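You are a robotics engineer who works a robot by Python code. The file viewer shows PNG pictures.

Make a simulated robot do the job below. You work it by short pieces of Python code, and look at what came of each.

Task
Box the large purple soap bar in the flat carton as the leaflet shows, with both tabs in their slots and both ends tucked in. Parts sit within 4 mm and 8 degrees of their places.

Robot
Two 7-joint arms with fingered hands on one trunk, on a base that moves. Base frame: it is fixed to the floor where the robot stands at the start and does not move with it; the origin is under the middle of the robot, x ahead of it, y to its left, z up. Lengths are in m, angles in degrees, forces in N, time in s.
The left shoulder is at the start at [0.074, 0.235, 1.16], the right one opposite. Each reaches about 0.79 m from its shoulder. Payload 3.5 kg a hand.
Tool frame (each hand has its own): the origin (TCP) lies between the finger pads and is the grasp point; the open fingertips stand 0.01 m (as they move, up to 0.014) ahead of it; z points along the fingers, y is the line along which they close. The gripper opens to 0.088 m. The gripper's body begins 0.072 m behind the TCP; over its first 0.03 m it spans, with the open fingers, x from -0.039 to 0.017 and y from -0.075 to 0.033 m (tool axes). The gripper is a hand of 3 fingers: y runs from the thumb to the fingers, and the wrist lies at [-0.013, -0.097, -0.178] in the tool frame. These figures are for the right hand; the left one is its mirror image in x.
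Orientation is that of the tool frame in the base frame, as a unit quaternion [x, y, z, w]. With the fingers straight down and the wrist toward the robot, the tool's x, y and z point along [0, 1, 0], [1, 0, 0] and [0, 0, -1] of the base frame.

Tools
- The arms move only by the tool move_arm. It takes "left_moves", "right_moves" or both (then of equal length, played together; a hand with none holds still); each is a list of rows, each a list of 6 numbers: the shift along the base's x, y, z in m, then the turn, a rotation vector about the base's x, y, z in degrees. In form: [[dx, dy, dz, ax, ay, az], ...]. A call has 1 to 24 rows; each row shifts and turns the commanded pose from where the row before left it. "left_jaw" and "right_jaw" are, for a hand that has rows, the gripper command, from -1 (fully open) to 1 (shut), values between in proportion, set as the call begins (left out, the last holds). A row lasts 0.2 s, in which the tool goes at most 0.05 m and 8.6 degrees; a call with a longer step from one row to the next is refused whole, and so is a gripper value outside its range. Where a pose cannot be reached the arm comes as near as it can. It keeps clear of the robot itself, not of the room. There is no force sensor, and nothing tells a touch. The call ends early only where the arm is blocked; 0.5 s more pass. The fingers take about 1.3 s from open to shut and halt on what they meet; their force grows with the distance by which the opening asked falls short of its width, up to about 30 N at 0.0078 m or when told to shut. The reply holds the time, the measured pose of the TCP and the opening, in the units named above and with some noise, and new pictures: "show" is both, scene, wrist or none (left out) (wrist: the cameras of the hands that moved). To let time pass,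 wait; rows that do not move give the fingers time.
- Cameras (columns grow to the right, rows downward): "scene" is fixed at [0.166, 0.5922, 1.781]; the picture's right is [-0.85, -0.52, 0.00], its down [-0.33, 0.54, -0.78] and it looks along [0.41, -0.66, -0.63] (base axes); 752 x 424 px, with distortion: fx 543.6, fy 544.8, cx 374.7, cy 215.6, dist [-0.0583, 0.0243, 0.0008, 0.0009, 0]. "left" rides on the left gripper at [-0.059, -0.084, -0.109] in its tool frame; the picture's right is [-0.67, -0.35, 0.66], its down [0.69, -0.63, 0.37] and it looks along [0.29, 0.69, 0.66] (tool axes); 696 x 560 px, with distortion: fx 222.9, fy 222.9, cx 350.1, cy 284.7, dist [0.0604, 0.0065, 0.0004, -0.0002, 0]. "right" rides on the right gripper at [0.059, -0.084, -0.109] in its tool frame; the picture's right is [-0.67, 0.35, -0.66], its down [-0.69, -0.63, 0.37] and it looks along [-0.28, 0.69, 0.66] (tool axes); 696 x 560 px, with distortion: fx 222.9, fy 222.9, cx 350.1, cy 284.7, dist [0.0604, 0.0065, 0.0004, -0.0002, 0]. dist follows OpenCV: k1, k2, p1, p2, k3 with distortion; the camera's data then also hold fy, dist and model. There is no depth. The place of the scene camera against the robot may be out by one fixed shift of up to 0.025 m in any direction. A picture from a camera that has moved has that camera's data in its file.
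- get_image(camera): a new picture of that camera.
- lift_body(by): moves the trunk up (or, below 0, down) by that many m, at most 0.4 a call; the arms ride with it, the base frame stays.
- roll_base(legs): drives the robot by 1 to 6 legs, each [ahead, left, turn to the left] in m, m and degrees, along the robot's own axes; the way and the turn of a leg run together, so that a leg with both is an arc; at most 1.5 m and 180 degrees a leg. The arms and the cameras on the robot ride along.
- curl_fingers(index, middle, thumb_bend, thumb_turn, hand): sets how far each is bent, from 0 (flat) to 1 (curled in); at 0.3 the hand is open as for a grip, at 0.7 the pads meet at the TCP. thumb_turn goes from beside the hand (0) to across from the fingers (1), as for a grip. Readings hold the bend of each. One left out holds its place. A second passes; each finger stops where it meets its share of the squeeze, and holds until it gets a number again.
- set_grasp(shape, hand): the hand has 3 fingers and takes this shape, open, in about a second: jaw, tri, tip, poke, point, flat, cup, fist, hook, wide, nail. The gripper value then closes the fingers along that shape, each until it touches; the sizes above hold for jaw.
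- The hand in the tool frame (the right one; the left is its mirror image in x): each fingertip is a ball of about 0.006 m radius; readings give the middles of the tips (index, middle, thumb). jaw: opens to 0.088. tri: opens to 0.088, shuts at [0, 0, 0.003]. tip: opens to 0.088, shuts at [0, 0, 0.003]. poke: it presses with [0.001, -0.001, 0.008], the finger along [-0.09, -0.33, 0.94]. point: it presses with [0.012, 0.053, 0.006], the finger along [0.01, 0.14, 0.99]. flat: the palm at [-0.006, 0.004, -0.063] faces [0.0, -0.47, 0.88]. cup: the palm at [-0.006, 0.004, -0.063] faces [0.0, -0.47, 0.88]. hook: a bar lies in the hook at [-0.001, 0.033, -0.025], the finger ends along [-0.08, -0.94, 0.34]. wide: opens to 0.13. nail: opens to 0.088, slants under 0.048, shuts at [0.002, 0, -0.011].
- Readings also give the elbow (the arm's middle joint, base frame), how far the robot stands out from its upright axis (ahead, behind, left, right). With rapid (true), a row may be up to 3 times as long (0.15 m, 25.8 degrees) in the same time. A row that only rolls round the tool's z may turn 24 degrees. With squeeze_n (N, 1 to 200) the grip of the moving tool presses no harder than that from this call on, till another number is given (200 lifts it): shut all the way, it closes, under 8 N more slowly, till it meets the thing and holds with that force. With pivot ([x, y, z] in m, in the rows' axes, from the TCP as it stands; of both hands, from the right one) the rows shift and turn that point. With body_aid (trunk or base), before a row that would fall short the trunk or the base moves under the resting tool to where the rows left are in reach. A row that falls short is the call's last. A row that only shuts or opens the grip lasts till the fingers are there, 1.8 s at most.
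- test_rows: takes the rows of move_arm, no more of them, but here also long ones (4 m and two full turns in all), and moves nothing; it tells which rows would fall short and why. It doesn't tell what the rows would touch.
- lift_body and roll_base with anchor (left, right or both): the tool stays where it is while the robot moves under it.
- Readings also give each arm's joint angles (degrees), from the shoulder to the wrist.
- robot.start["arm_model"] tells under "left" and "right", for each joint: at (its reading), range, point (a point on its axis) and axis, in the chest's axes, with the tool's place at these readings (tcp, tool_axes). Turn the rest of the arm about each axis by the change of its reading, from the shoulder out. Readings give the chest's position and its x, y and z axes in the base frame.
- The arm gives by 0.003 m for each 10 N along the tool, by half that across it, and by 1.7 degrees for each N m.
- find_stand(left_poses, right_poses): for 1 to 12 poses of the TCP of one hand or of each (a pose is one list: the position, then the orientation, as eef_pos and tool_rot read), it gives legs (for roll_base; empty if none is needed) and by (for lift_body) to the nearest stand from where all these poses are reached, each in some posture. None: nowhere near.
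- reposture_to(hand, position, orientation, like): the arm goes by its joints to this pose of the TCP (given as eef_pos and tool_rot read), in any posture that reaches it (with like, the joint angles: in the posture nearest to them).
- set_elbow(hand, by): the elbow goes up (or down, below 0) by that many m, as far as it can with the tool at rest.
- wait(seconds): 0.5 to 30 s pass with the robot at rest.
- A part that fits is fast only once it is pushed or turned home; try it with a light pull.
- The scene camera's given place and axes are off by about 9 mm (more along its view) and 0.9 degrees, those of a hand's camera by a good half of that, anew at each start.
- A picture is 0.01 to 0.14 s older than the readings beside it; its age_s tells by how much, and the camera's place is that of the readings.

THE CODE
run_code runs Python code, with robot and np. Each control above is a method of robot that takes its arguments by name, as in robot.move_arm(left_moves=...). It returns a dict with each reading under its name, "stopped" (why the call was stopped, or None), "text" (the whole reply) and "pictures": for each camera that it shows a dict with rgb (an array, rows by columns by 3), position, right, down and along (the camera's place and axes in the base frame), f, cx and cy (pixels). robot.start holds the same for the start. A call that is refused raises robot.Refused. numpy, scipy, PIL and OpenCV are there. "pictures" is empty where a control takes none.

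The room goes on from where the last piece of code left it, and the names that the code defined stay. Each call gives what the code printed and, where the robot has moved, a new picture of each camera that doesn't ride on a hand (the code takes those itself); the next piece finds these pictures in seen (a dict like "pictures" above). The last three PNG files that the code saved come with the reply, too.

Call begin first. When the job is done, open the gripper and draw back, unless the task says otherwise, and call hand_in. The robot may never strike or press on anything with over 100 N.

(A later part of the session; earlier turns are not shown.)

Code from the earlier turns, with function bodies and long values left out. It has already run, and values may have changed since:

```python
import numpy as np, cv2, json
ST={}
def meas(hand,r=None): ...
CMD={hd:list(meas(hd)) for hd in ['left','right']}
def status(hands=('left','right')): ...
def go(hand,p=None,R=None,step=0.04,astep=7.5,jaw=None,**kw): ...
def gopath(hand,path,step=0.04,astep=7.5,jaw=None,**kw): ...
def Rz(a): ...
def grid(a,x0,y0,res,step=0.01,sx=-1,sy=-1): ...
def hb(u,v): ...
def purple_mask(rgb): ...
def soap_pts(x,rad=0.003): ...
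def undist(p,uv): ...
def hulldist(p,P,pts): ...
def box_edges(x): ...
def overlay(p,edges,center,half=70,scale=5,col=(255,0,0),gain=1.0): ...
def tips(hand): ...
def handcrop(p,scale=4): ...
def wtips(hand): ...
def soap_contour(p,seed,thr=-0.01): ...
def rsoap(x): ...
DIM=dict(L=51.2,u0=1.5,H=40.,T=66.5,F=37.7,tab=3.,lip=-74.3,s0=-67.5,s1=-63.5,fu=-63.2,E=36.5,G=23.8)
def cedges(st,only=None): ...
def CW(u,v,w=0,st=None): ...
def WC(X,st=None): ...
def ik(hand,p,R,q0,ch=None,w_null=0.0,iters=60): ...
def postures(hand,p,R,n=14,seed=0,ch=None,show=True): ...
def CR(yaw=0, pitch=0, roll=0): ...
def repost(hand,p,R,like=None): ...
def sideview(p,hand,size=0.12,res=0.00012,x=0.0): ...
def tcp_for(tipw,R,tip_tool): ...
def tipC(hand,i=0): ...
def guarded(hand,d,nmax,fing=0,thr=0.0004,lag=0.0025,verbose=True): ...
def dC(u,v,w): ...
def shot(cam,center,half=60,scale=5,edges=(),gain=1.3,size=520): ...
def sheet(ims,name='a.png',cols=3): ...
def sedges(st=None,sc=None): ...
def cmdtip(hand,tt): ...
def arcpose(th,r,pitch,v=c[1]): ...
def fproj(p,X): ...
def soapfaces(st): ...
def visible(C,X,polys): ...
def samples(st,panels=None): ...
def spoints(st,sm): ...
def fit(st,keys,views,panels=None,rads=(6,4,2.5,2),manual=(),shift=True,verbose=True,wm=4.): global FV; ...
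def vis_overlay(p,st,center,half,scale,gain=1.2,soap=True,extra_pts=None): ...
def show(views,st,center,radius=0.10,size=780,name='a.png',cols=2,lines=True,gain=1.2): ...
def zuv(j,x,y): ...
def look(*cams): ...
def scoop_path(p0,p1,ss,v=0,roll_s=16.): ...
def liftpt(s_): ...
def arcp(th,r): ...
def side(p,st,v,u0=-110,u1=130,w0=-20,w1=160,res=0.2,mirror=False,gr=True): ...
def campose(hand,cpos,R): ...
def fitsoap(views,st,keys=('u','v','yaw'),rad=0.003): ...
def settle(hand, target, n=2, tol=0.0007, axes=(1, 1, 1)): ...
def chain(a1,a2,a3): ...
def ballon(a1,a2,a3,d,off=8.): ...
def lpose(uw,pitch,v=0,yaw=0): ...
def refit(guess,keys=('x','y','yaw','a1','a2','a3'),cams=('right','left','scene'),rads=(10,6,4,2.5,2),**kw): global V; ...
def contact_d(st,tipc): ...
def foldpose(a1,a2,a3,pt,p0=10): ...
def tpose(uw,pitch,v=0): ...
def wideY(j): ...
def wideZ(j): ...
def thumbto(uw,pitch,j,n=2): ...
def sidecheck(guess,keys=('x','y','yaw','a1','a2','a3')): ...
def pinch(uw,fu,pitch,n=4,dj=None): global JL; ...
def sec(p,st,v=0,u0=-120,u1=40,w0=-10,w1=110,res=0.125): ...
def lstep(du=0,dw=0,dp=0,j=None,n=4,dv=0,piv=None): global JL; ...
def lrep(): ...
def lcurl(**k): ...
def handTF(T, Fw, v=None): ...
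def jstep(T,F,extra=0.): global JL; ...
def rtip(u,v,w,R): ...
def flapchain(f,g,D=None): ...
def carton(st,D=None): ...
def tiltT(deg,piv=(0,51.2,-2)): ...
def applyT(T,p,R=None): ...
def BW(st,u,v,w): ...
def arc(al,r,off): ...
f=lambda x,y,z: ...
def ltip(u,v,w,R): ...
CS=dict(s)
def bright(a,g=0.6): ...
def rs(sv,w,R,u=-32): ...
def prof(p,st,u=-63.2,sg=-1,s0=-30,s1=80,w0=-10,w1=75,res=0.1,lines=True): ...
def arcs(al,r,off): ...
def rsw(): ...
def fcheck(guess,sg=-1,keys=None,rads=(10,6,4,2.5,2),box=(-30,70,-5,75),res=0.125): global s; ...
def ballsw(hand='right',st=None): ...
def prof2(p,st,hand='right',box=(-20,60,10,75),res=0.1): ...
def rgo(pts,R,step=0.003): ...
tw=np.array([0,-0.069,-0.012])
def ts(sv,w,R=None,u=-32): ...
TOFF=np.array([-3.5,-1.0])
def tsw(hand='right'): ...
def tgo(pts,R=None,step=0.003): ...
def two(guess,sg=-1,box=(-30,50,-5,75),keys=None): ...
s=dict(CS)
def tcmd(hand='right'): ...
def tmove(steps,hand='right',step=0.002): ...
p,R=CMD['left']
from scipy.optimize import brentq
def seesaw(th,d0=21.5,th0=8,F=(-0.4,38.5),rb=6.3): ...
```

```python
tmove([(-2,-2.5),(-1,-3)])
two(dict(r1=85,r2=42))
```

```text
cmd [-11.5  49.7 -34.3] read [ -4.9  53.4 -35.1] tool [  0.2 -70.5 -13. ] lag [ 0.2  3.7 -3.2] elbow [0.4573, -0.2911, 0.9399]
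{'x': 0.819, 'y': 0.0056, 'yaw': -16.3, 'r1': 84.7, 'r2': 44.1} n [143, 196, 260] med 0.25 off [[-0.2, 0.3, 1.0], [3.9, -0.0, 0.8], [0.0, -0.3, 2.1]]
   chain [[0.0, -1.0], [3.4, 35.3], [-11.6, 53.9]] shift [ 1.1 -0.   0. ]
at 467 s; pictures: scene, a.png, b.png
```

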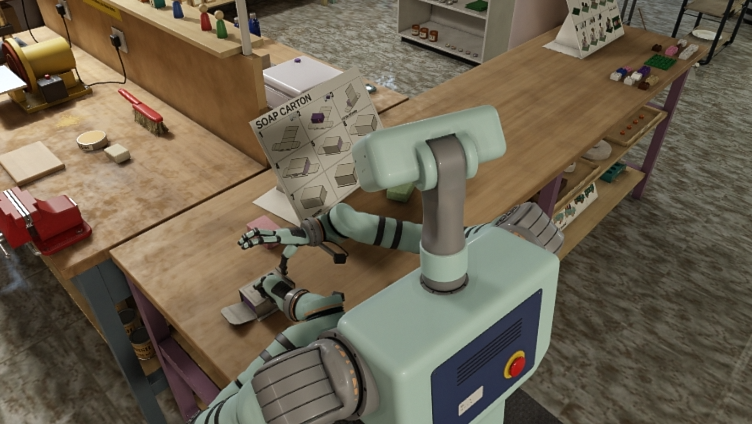

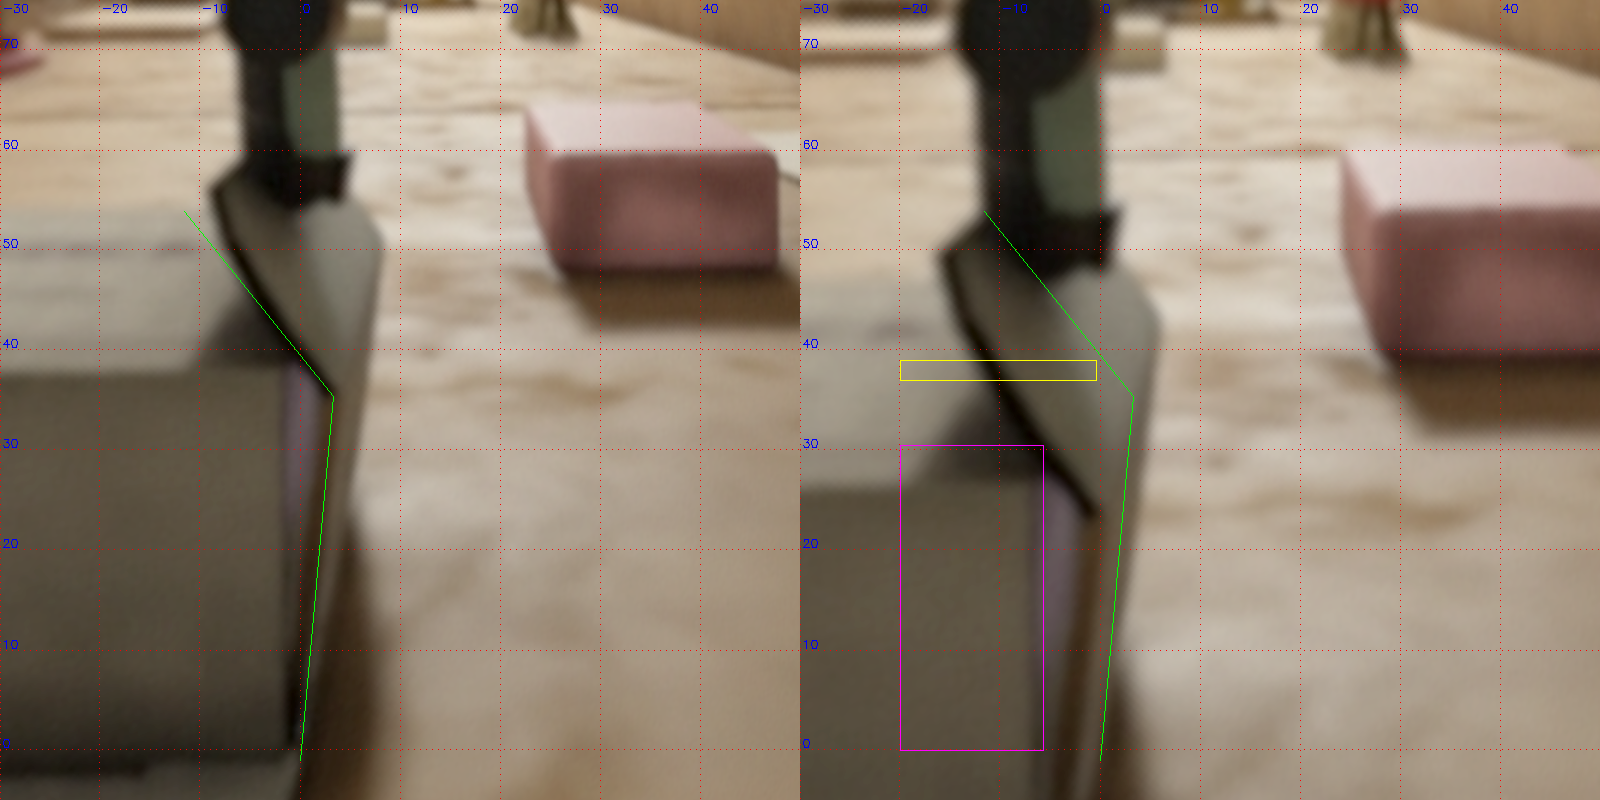

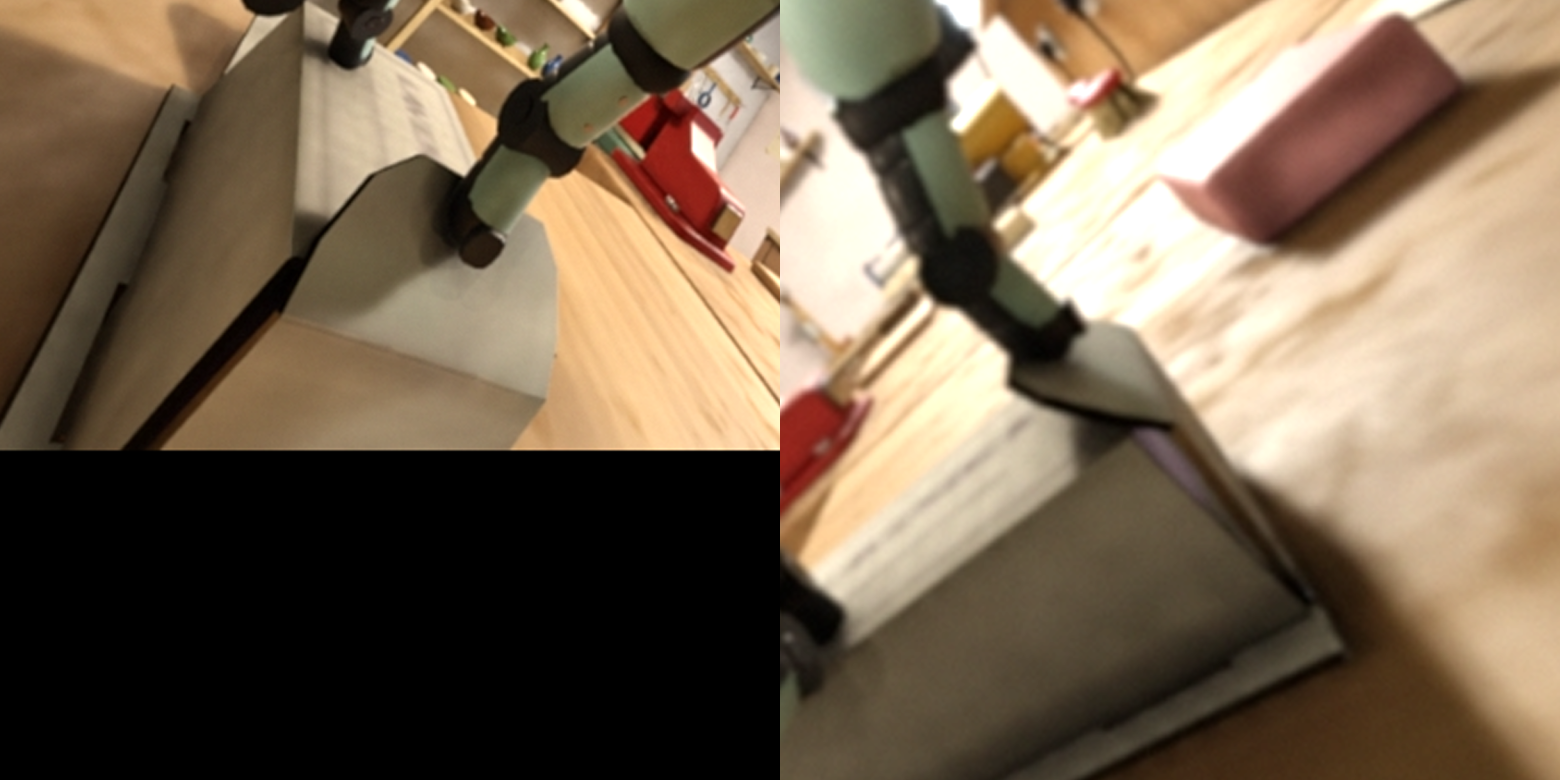

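```python
tmove([(0.7,-2.2),(1.0,-2)])
two(dict(r1=81,r2=62))
```

```text
cmd [ -9.8  45.5 -34.3] read [ -4.8  49.8 -34.8] tool [  0.2 -70.5 -13. ] lag [-0.1  2.2 -3.8] elbow [0.4584, -0.2934, 0.9381]
{'x': 0.8188, 'y': 0.0056, 'yaw': -16.4, 'r1': 82.7, 'r2': 51.3} n [149, 195, 275] med 0.26 off [[-0.3, 1.2, 1.9], [3.9, -0.1, 0.7], [0.2, -0.3, 1.7]]
   chain [[0.0, -1.0], [4.6, 35.2], [-11.9, 52.3]] shift [ 0.9 -0.1  0. ]
at 468 s; pictures: scene, a.png, b.png
```

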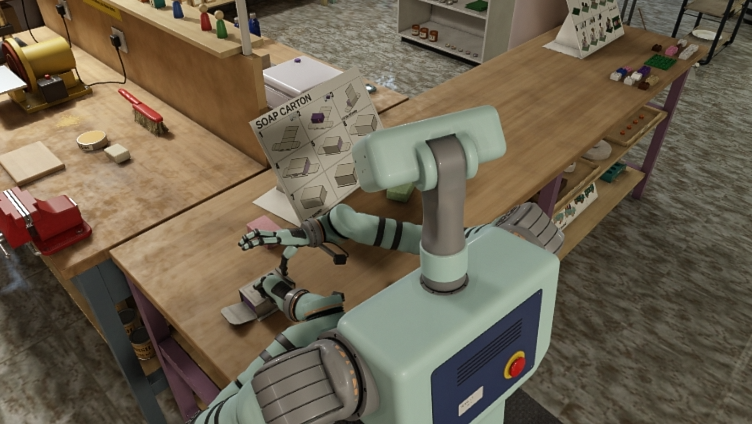

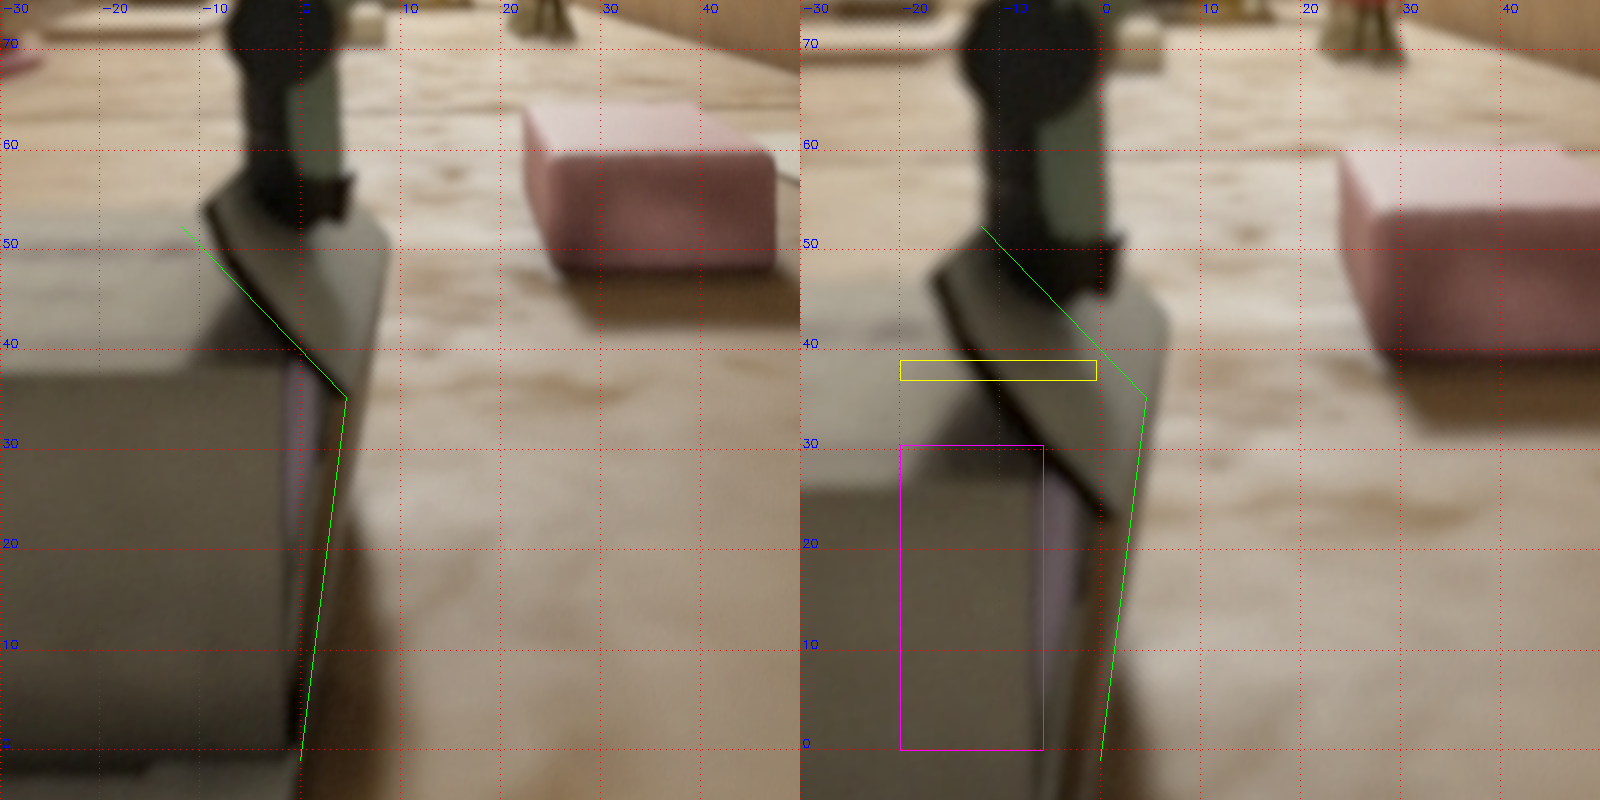

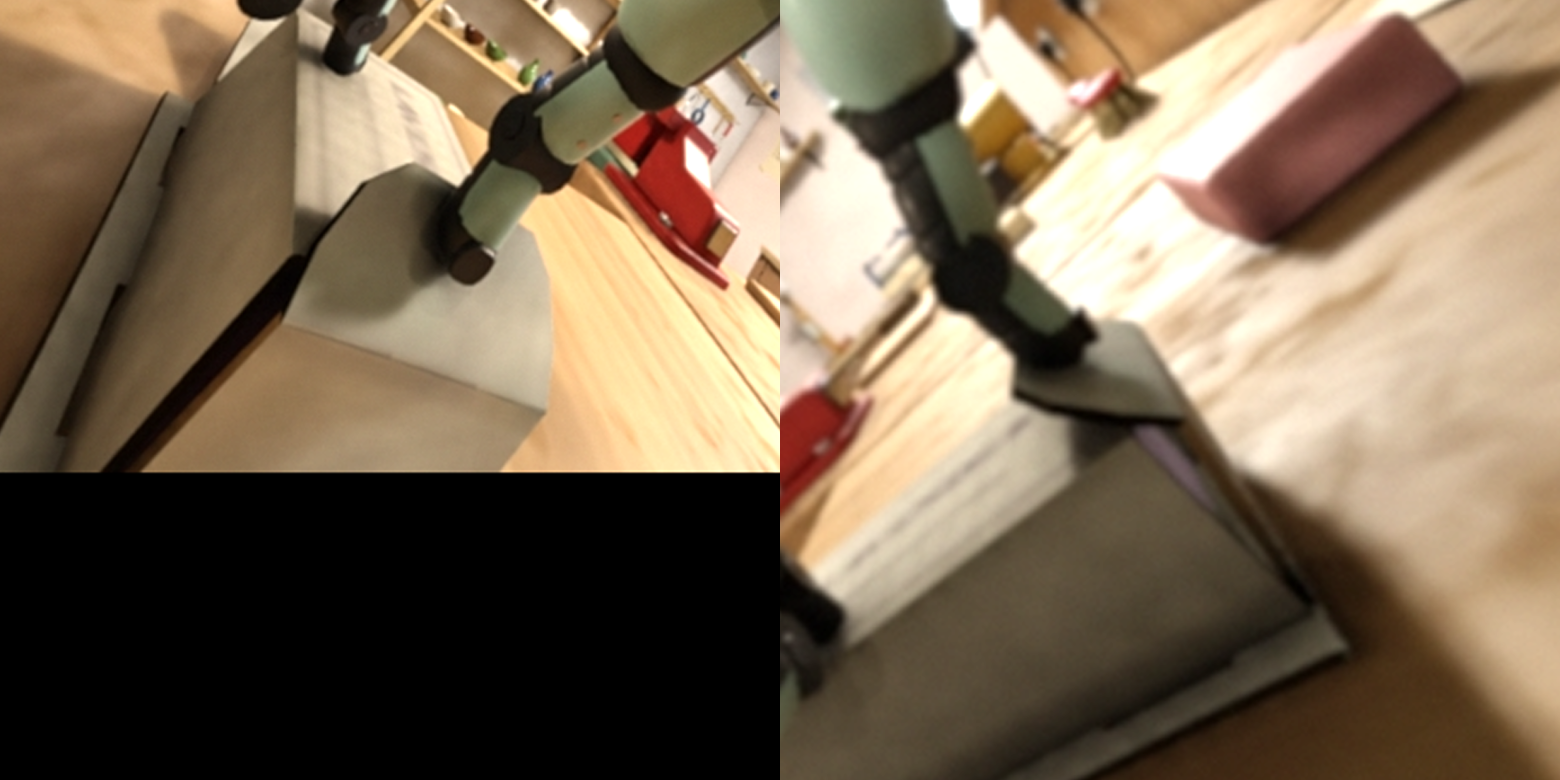

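```python
tmove([(1.5,-1.5),(2.0,-1.2)],step=0.001)
two(dict(r1=78,r2=65))
```

```text
cmd [ -6.3  42.8 -34.3] read [ -3.   48.4 -34.5] tool [ -0.1 -70.7 -11.8] lag [ 0.1  1.2 -5.9] elbow [0.4556, -0.2908, 0.9362]
{'x': 0.8176, 'y': 0.0058, 'yaw': -16.4, 'r1': 82.1, 'r2': 52.7} n [145, 198, 267] med 0.26 off [[-1.8, 1.5, 1.2], [2.8, 0.1, 0.6], [0.1, -0.8, 0.3]]
   chain [[0.0, -1.0], [5.0, 35.2], [-11.8, 52.0]] shift [-0.3 -0.2  0. ]
at 470 s; pictures: scene, a.png, b.png
```

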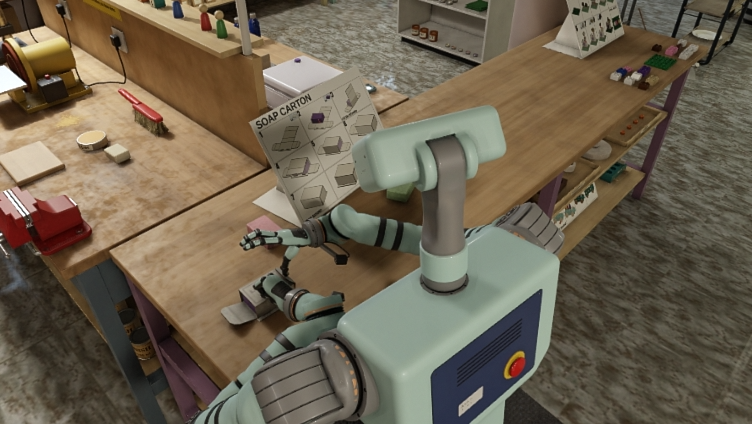

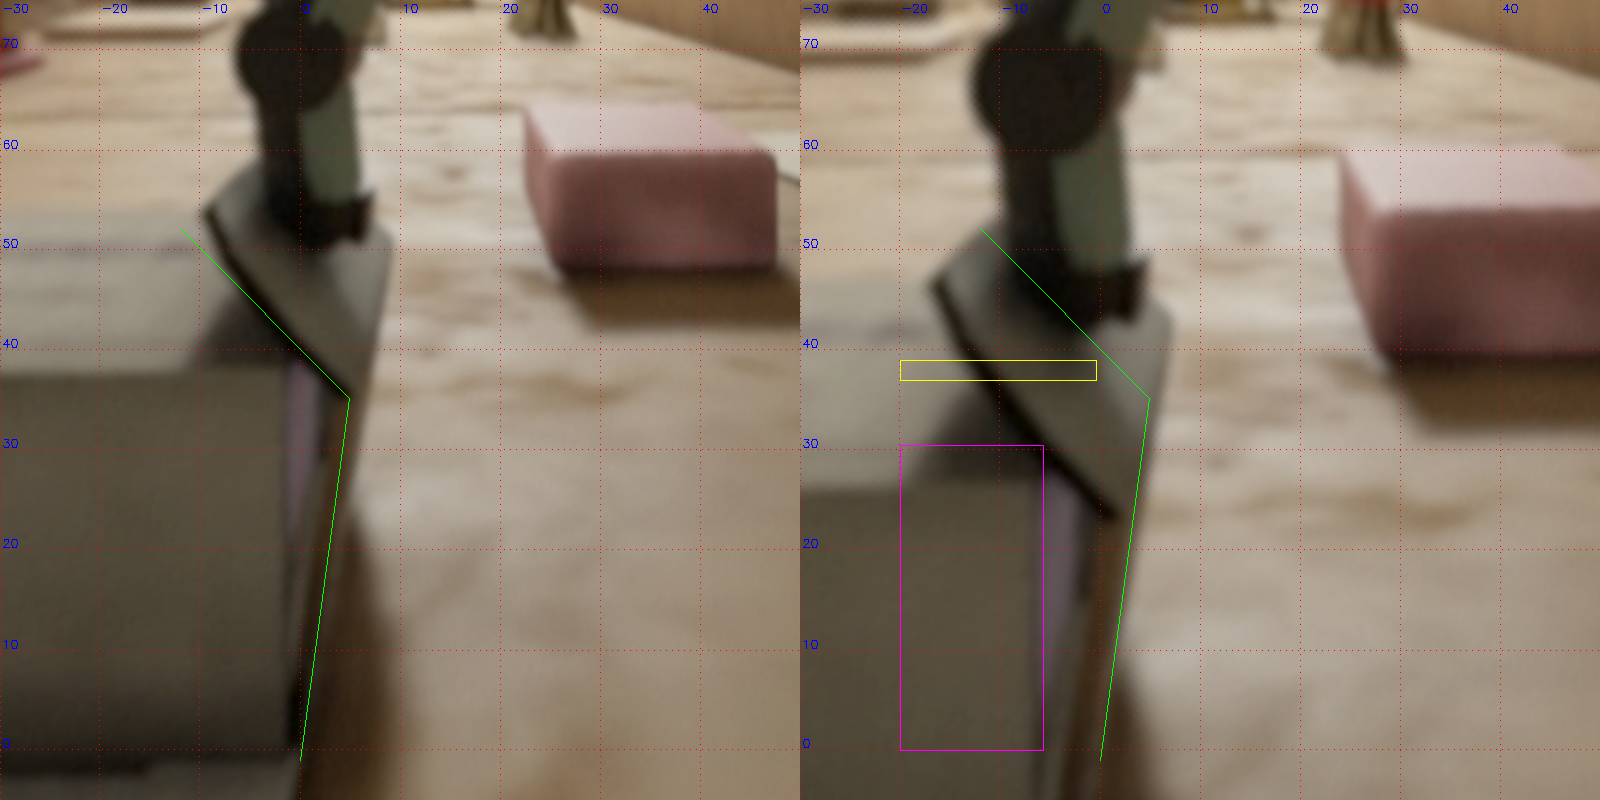

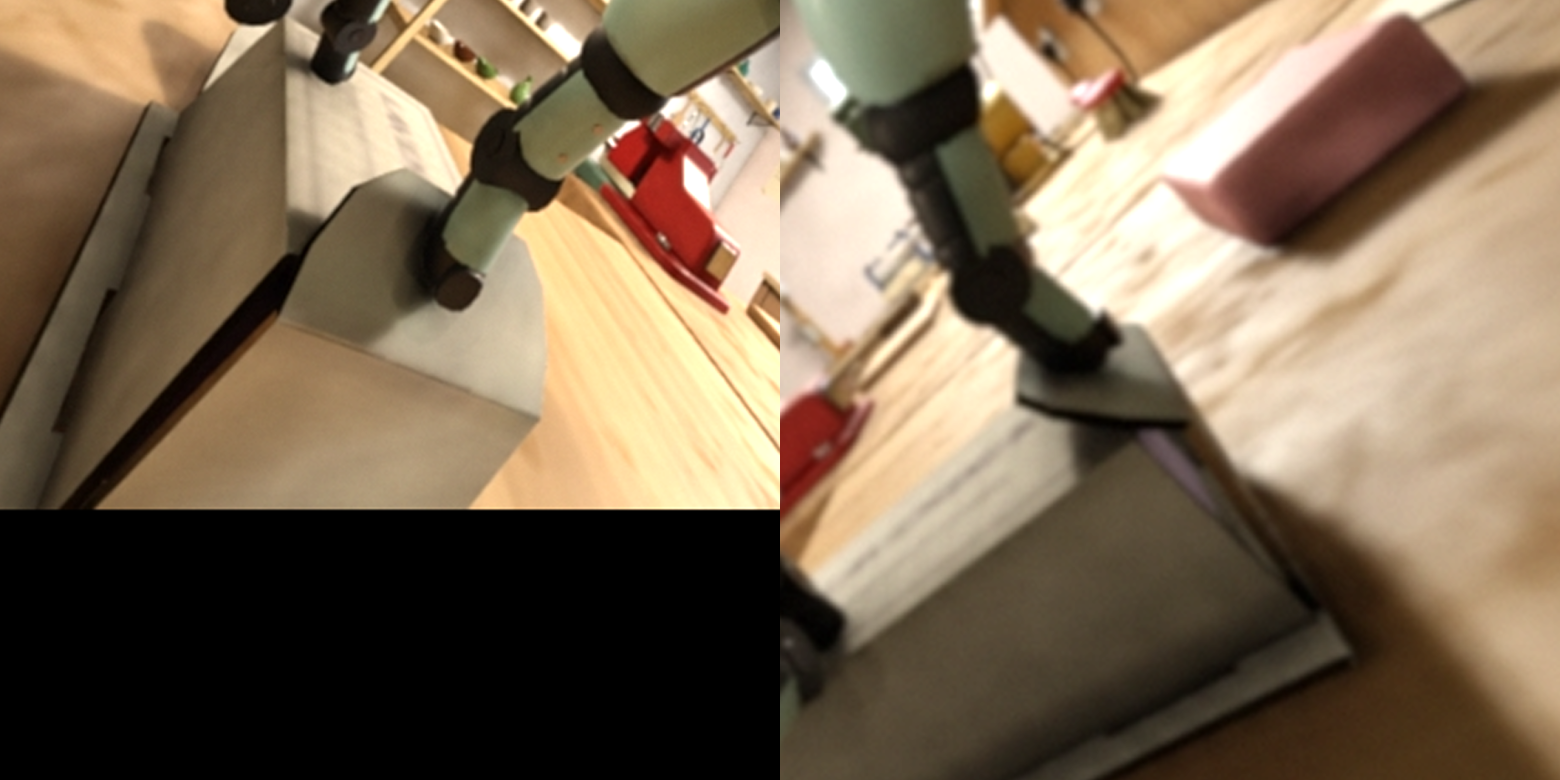

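```python
status()
tmove([(1,5)],step=0.002);status(['right'])
tmove([(8,5),(14,2),(12,0)],step=0.003);status(['right'])
two(dict(r1=62,r2=30))
```

```text
left pos [0.7689 0.0411 0.9053] err mm [-1.9 -2.7  1.9] rot err [-0.5  0.2  0.3] w 0.0 q [38.0, 27.1, -60.9, 126.3, 10.3, -130.8, 121.1]
right pos [0.7933 0.0129 0.9632] err mm [-0.5 -1.1  5.9] rot err [-1.4  0.4 -0. ] w 0.1298 q [43.6, 26.3, -36.5, 92.7, 129.7, -40.2, -61.2]
cmd [ -5.3  47.8 -34.3] read [ -3.4  50.3 -36.7] tool [  0.1 -70.5 -12.3] lag [ 2.   0.  -2.8] elbow [0.4535, -0.2914, 0.9344]
right pos [0.7915 0.0136 0.9651] err mm [-2.   0.5  2.8] rot err [-0.9  0.2 -0.2] w 0.1298 q [43.2, 26.1, -36.0, 92.9, 130.0, -40.5, -61.7]
cmd [ 28.7  54.8 -34.3] read [ 29.4  54.3 -33.7] tool [  0.1 -70.5 -12.3] lag [-0.9 -0.7 -0.2] elbow [0.4406, -0.3106, 0.9372]
right pos [ 0.785  -0.0191  0.9695] err mm [1.1 0.5 0.2] rot err [-0.4  0.1 -0.1] w 0.1298 q [41.5, 30.2, -33.6, 94.7, 134.8, -43.4, -62.3]
{'x': 0.8171, 'y': 0.0075, 'yaw': -16.3, 'r1': 66.2, 'r2': 26.5} n [121, 216, 254] med 0.25 off [[-3.9, 0.3, 2.3], [0.6, -0.7, 0.3], [-0.2, 0.1, -0.1]]
   chain [[0.0, -1.0], [14.7, 32.4], [13.6, 56.2]] shift [-1.3  1.3  0. ]
at 474 s; pictures: scene, a.png, b.png
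```

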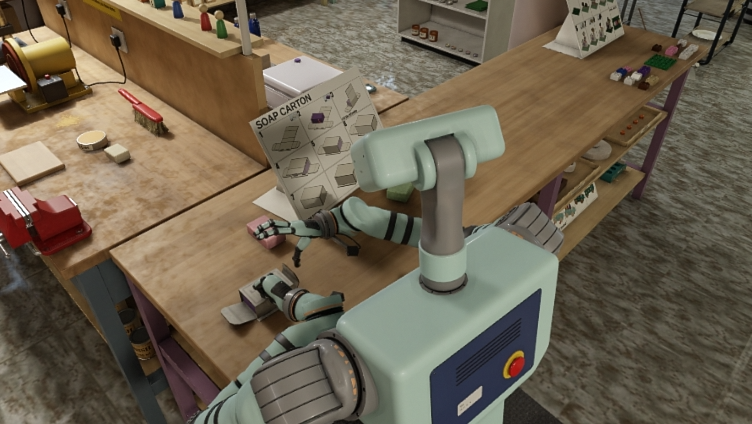

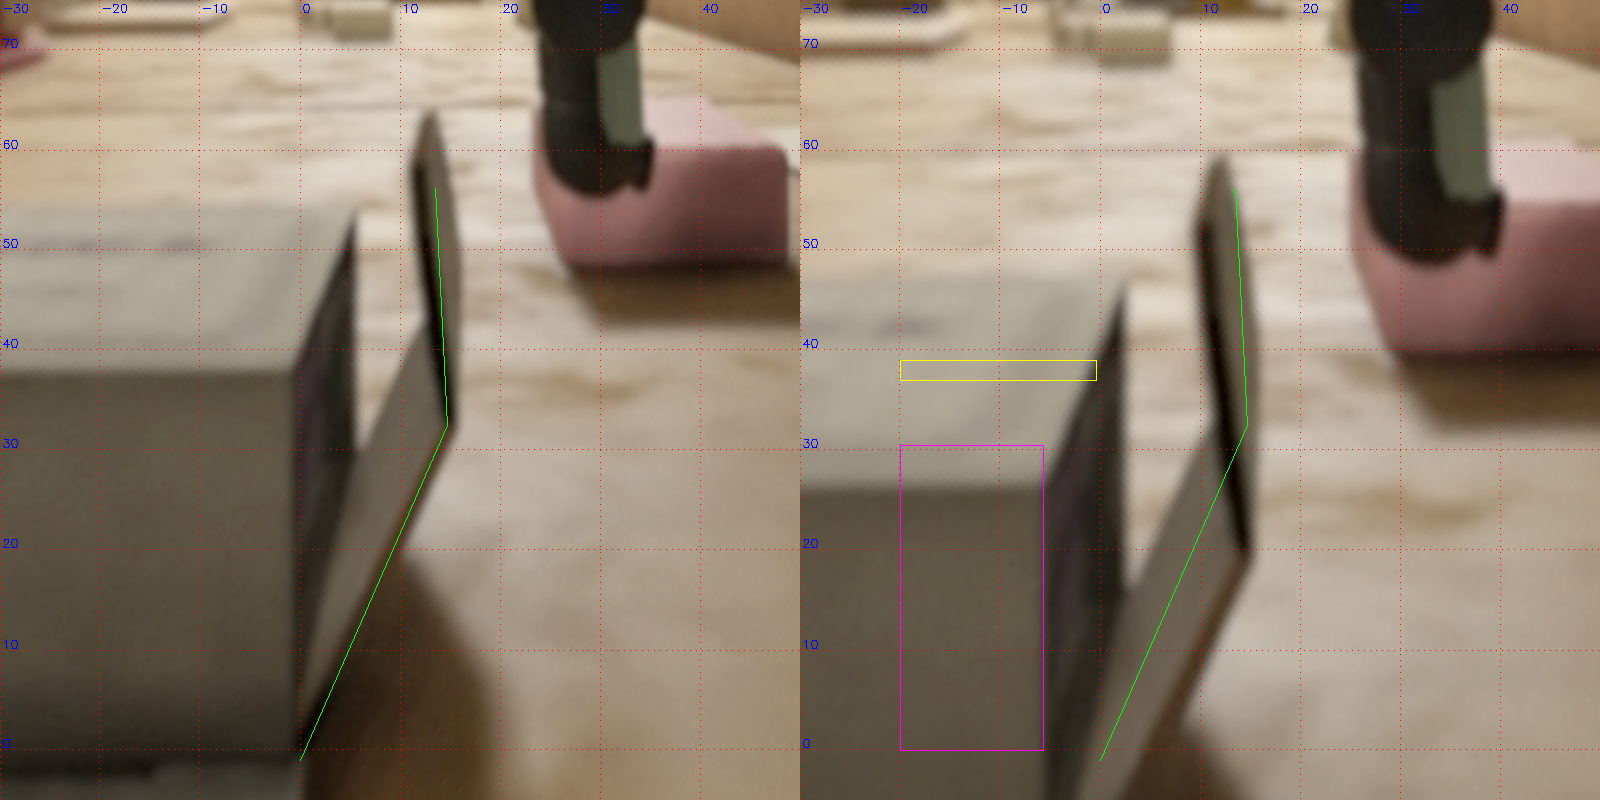

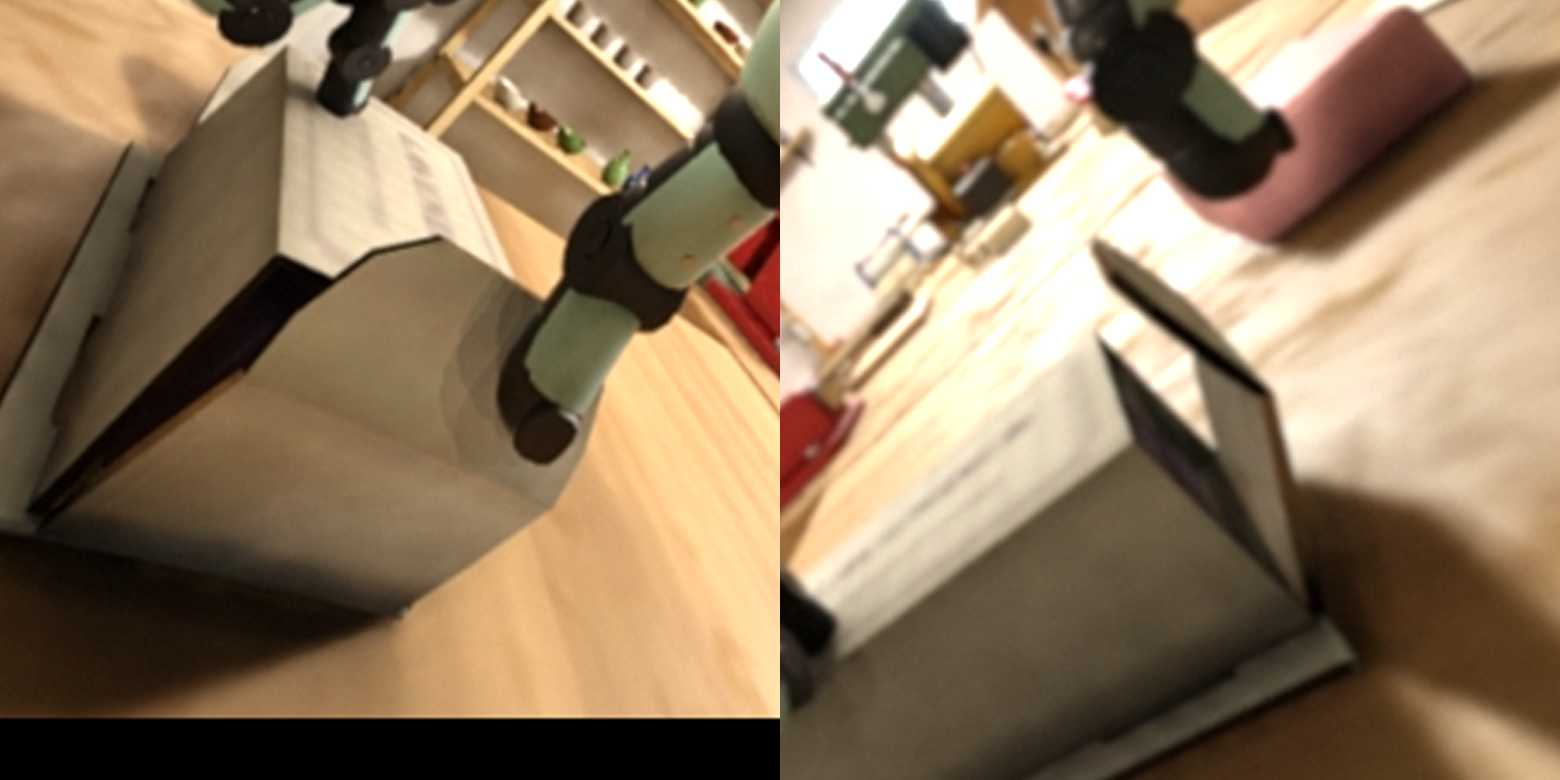

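```python
tmove([(0,12),(-18.7,0),(0,-3)],step=0.005)
two(dict(r1=66,r2=26),box=(-25,45,0,80))
```

```text
cmd [ 10.   63.8 -34.3] read [ 10.3  65.  -35.9] tool [  0.1 -70.5 -12.3] lag [ 1.2 -1.1 -1.9] elbow [0.4522, -0.3051, 0.941]
{'x': 0.8171, 'y': 0.0074, 'yaw': -16.3, 'r1': 65.9, 'r2': 32.8} n [116, 217, 279] med 0.25 off [[-4.0, 1.3, 2.2], [0.5, -0.8, 0.3], [-0.2, 0.0, -0.1]]
   chain [[0.0, -1.0], [14.9, 32.3], [11.3, 55.8]] shift [-1.3  1.2  0. ]
at 476 s; pictures: scene, a.png, b.png
```

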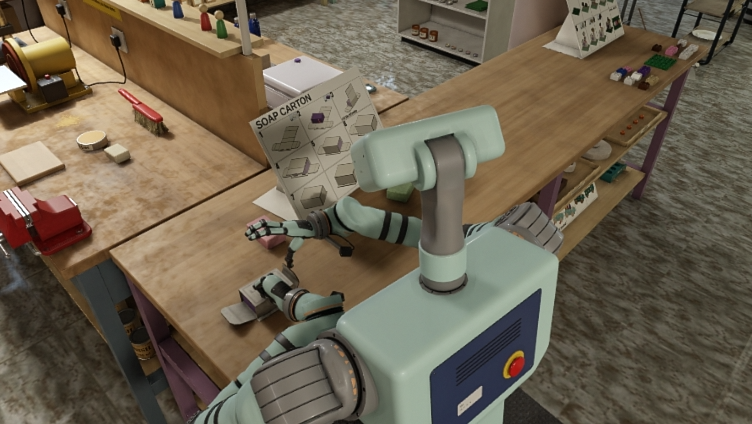

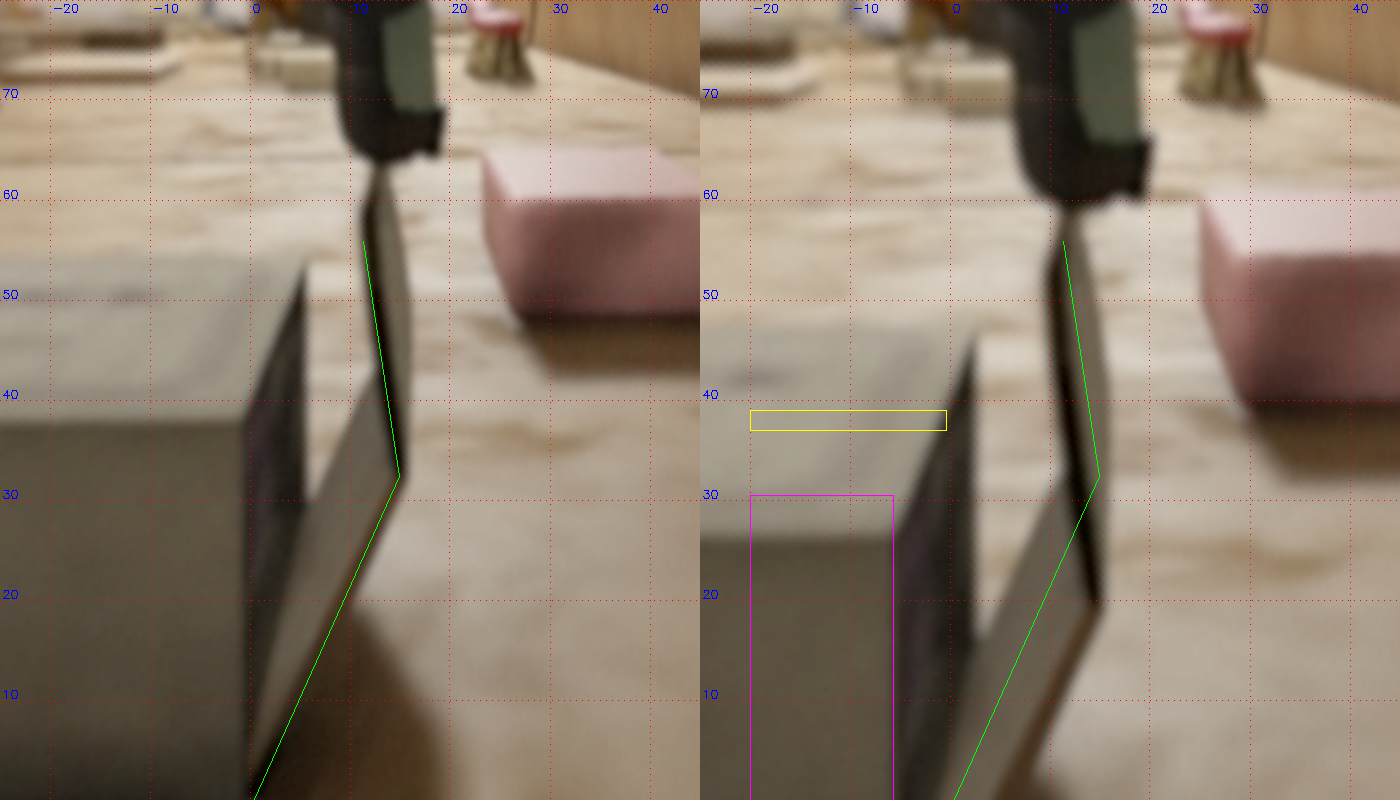

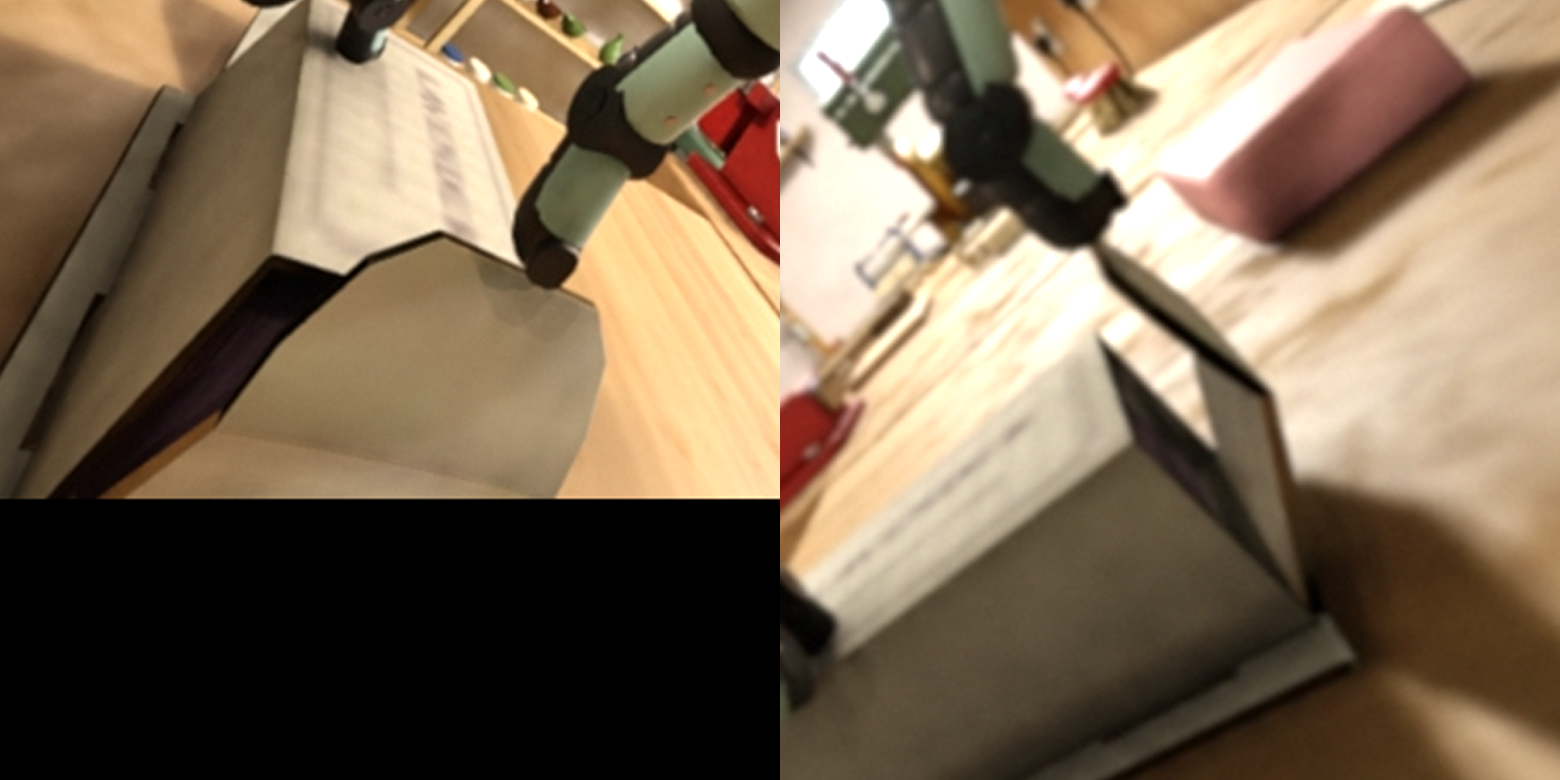

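```python
tmove([(1,-1),(0,-2),(-4,-4)],step=0.0015)
two(dict(r1=66,r2=50),box=(-25,45,0,80));status(['right'])
```

```text
cmd [  7.   56.8 -34.3] read [  8.3  59.6 -34.1] tool [ -1.1 -70.  -14.6] lag [ 0.2 -2.2 -1.7] elbow [0.4475, -0.2985, 0.9399]
{'x': 0.8171, 'y': 0.0073, 'yaw': -16.3, 'r1': 63.6, 'r2': 46.4} n [106, 221, 282] med 0.26 off [[-4.1, 0.6, 1.6], [0.6, -0.9, 0.2], [-0.3, -0.0, -0.1]]
   chain [[0.0, -1.0], [16.2, 31.7], [8.1, 54.1]] shift [-1.3  1.1  0. ]
right pos [0.7904 0.0034 0.973 ] err mm [0.4 2.1 1.7] rot err [-0.6  0.2 -0.2] w 0.1298 q [43.2, 28.1, -35.4, 94.4, 131.2, -40.6, -60.8]
at 478 s; pictures: scene, a.png, b.png
```

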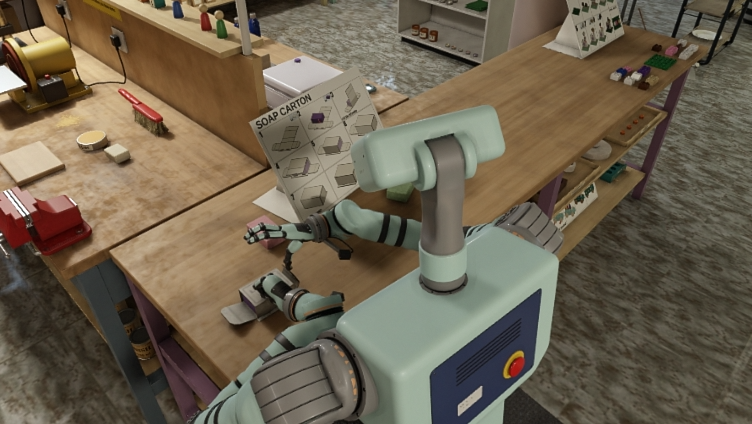

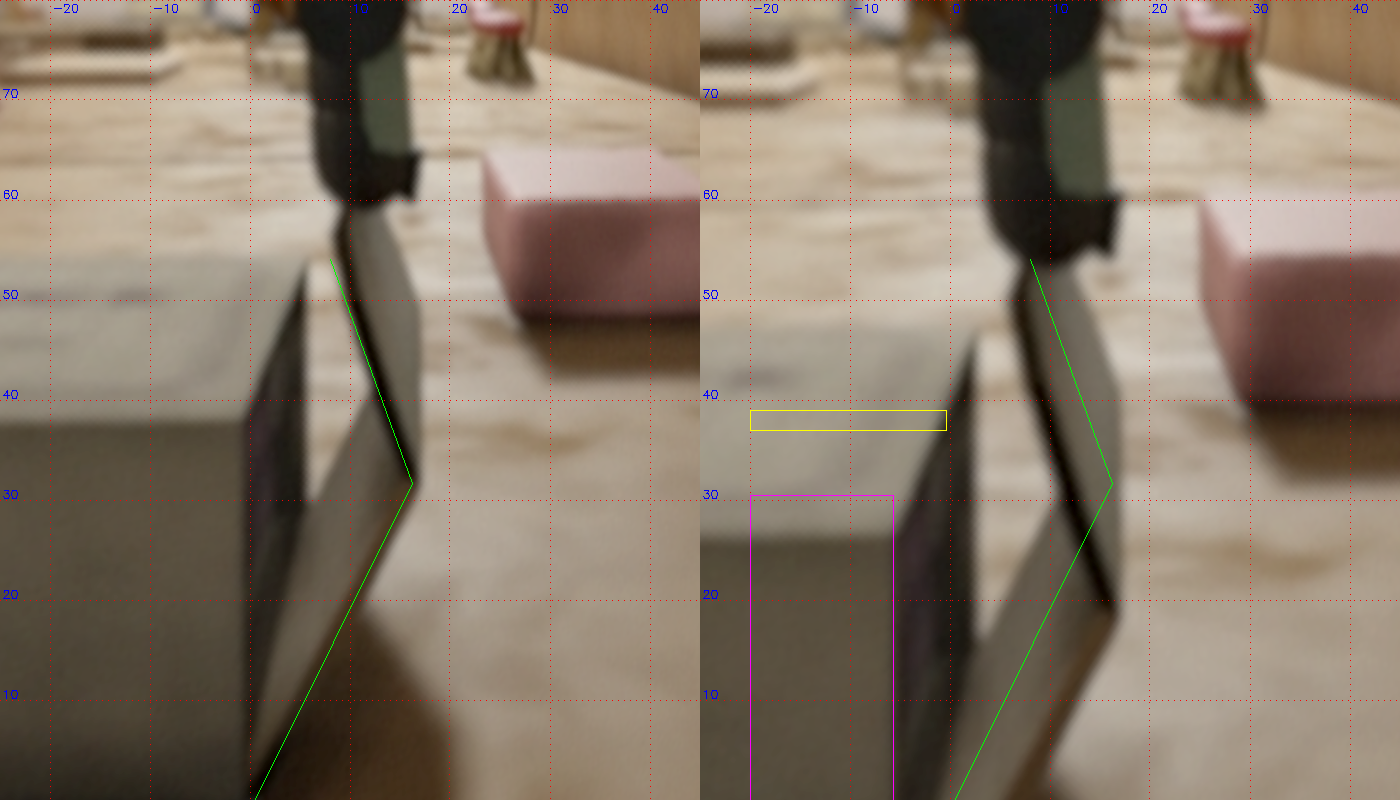

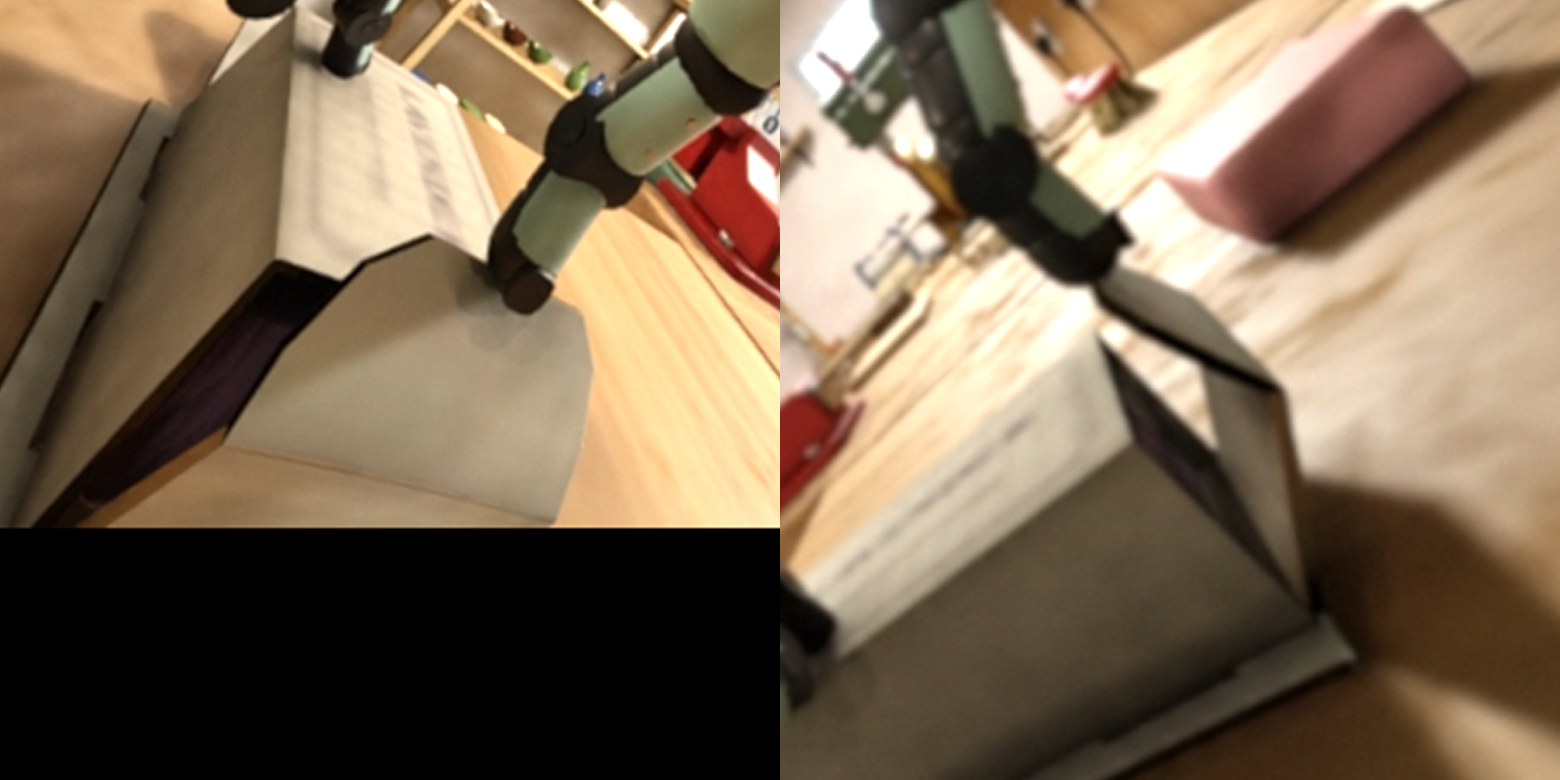

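```python
tmove([(-3,-5),(-0.5,-5)],step=0.002)
two(dict(r1=56,r2=80),box=(-25,45,0,80));status(['right'])
```

```text
cmd [  3.5  46.8 -34.3] read [  5.6  47.9 -37.6] tool [  0.5 -71.1 -13.4] lag [ 2.2 -0.6 -1.6] elbow [0.4491, -0.2958, 0.9337]
{'x': 0.8171, 'y': 0.0071, 'yaw': -16.3, 'r1': 56.6, 'r2': 83.9} n [122, 179, 316] med 0.25 off [[-3.5, 0.6, 2.6], [0.4, -1.0, 0.3], [-0.2, -0.0, -0.1]]
   chain [[0.0, -1.0], [20.1, 29.5], [1.7, 44.6]] shift [-1.2  0.9  0. ]
right pos [0.7891 0.0058 0.9629] err mm [-1.9  1.2  1.6] rot err [-0.5  0.2 -0.1] w 0.13 q [42.3, 26.7, -35.2, 93.0, 131.5, -41.6, -62.5]
at 480 s; pictures: scene, a.png, b.png
```

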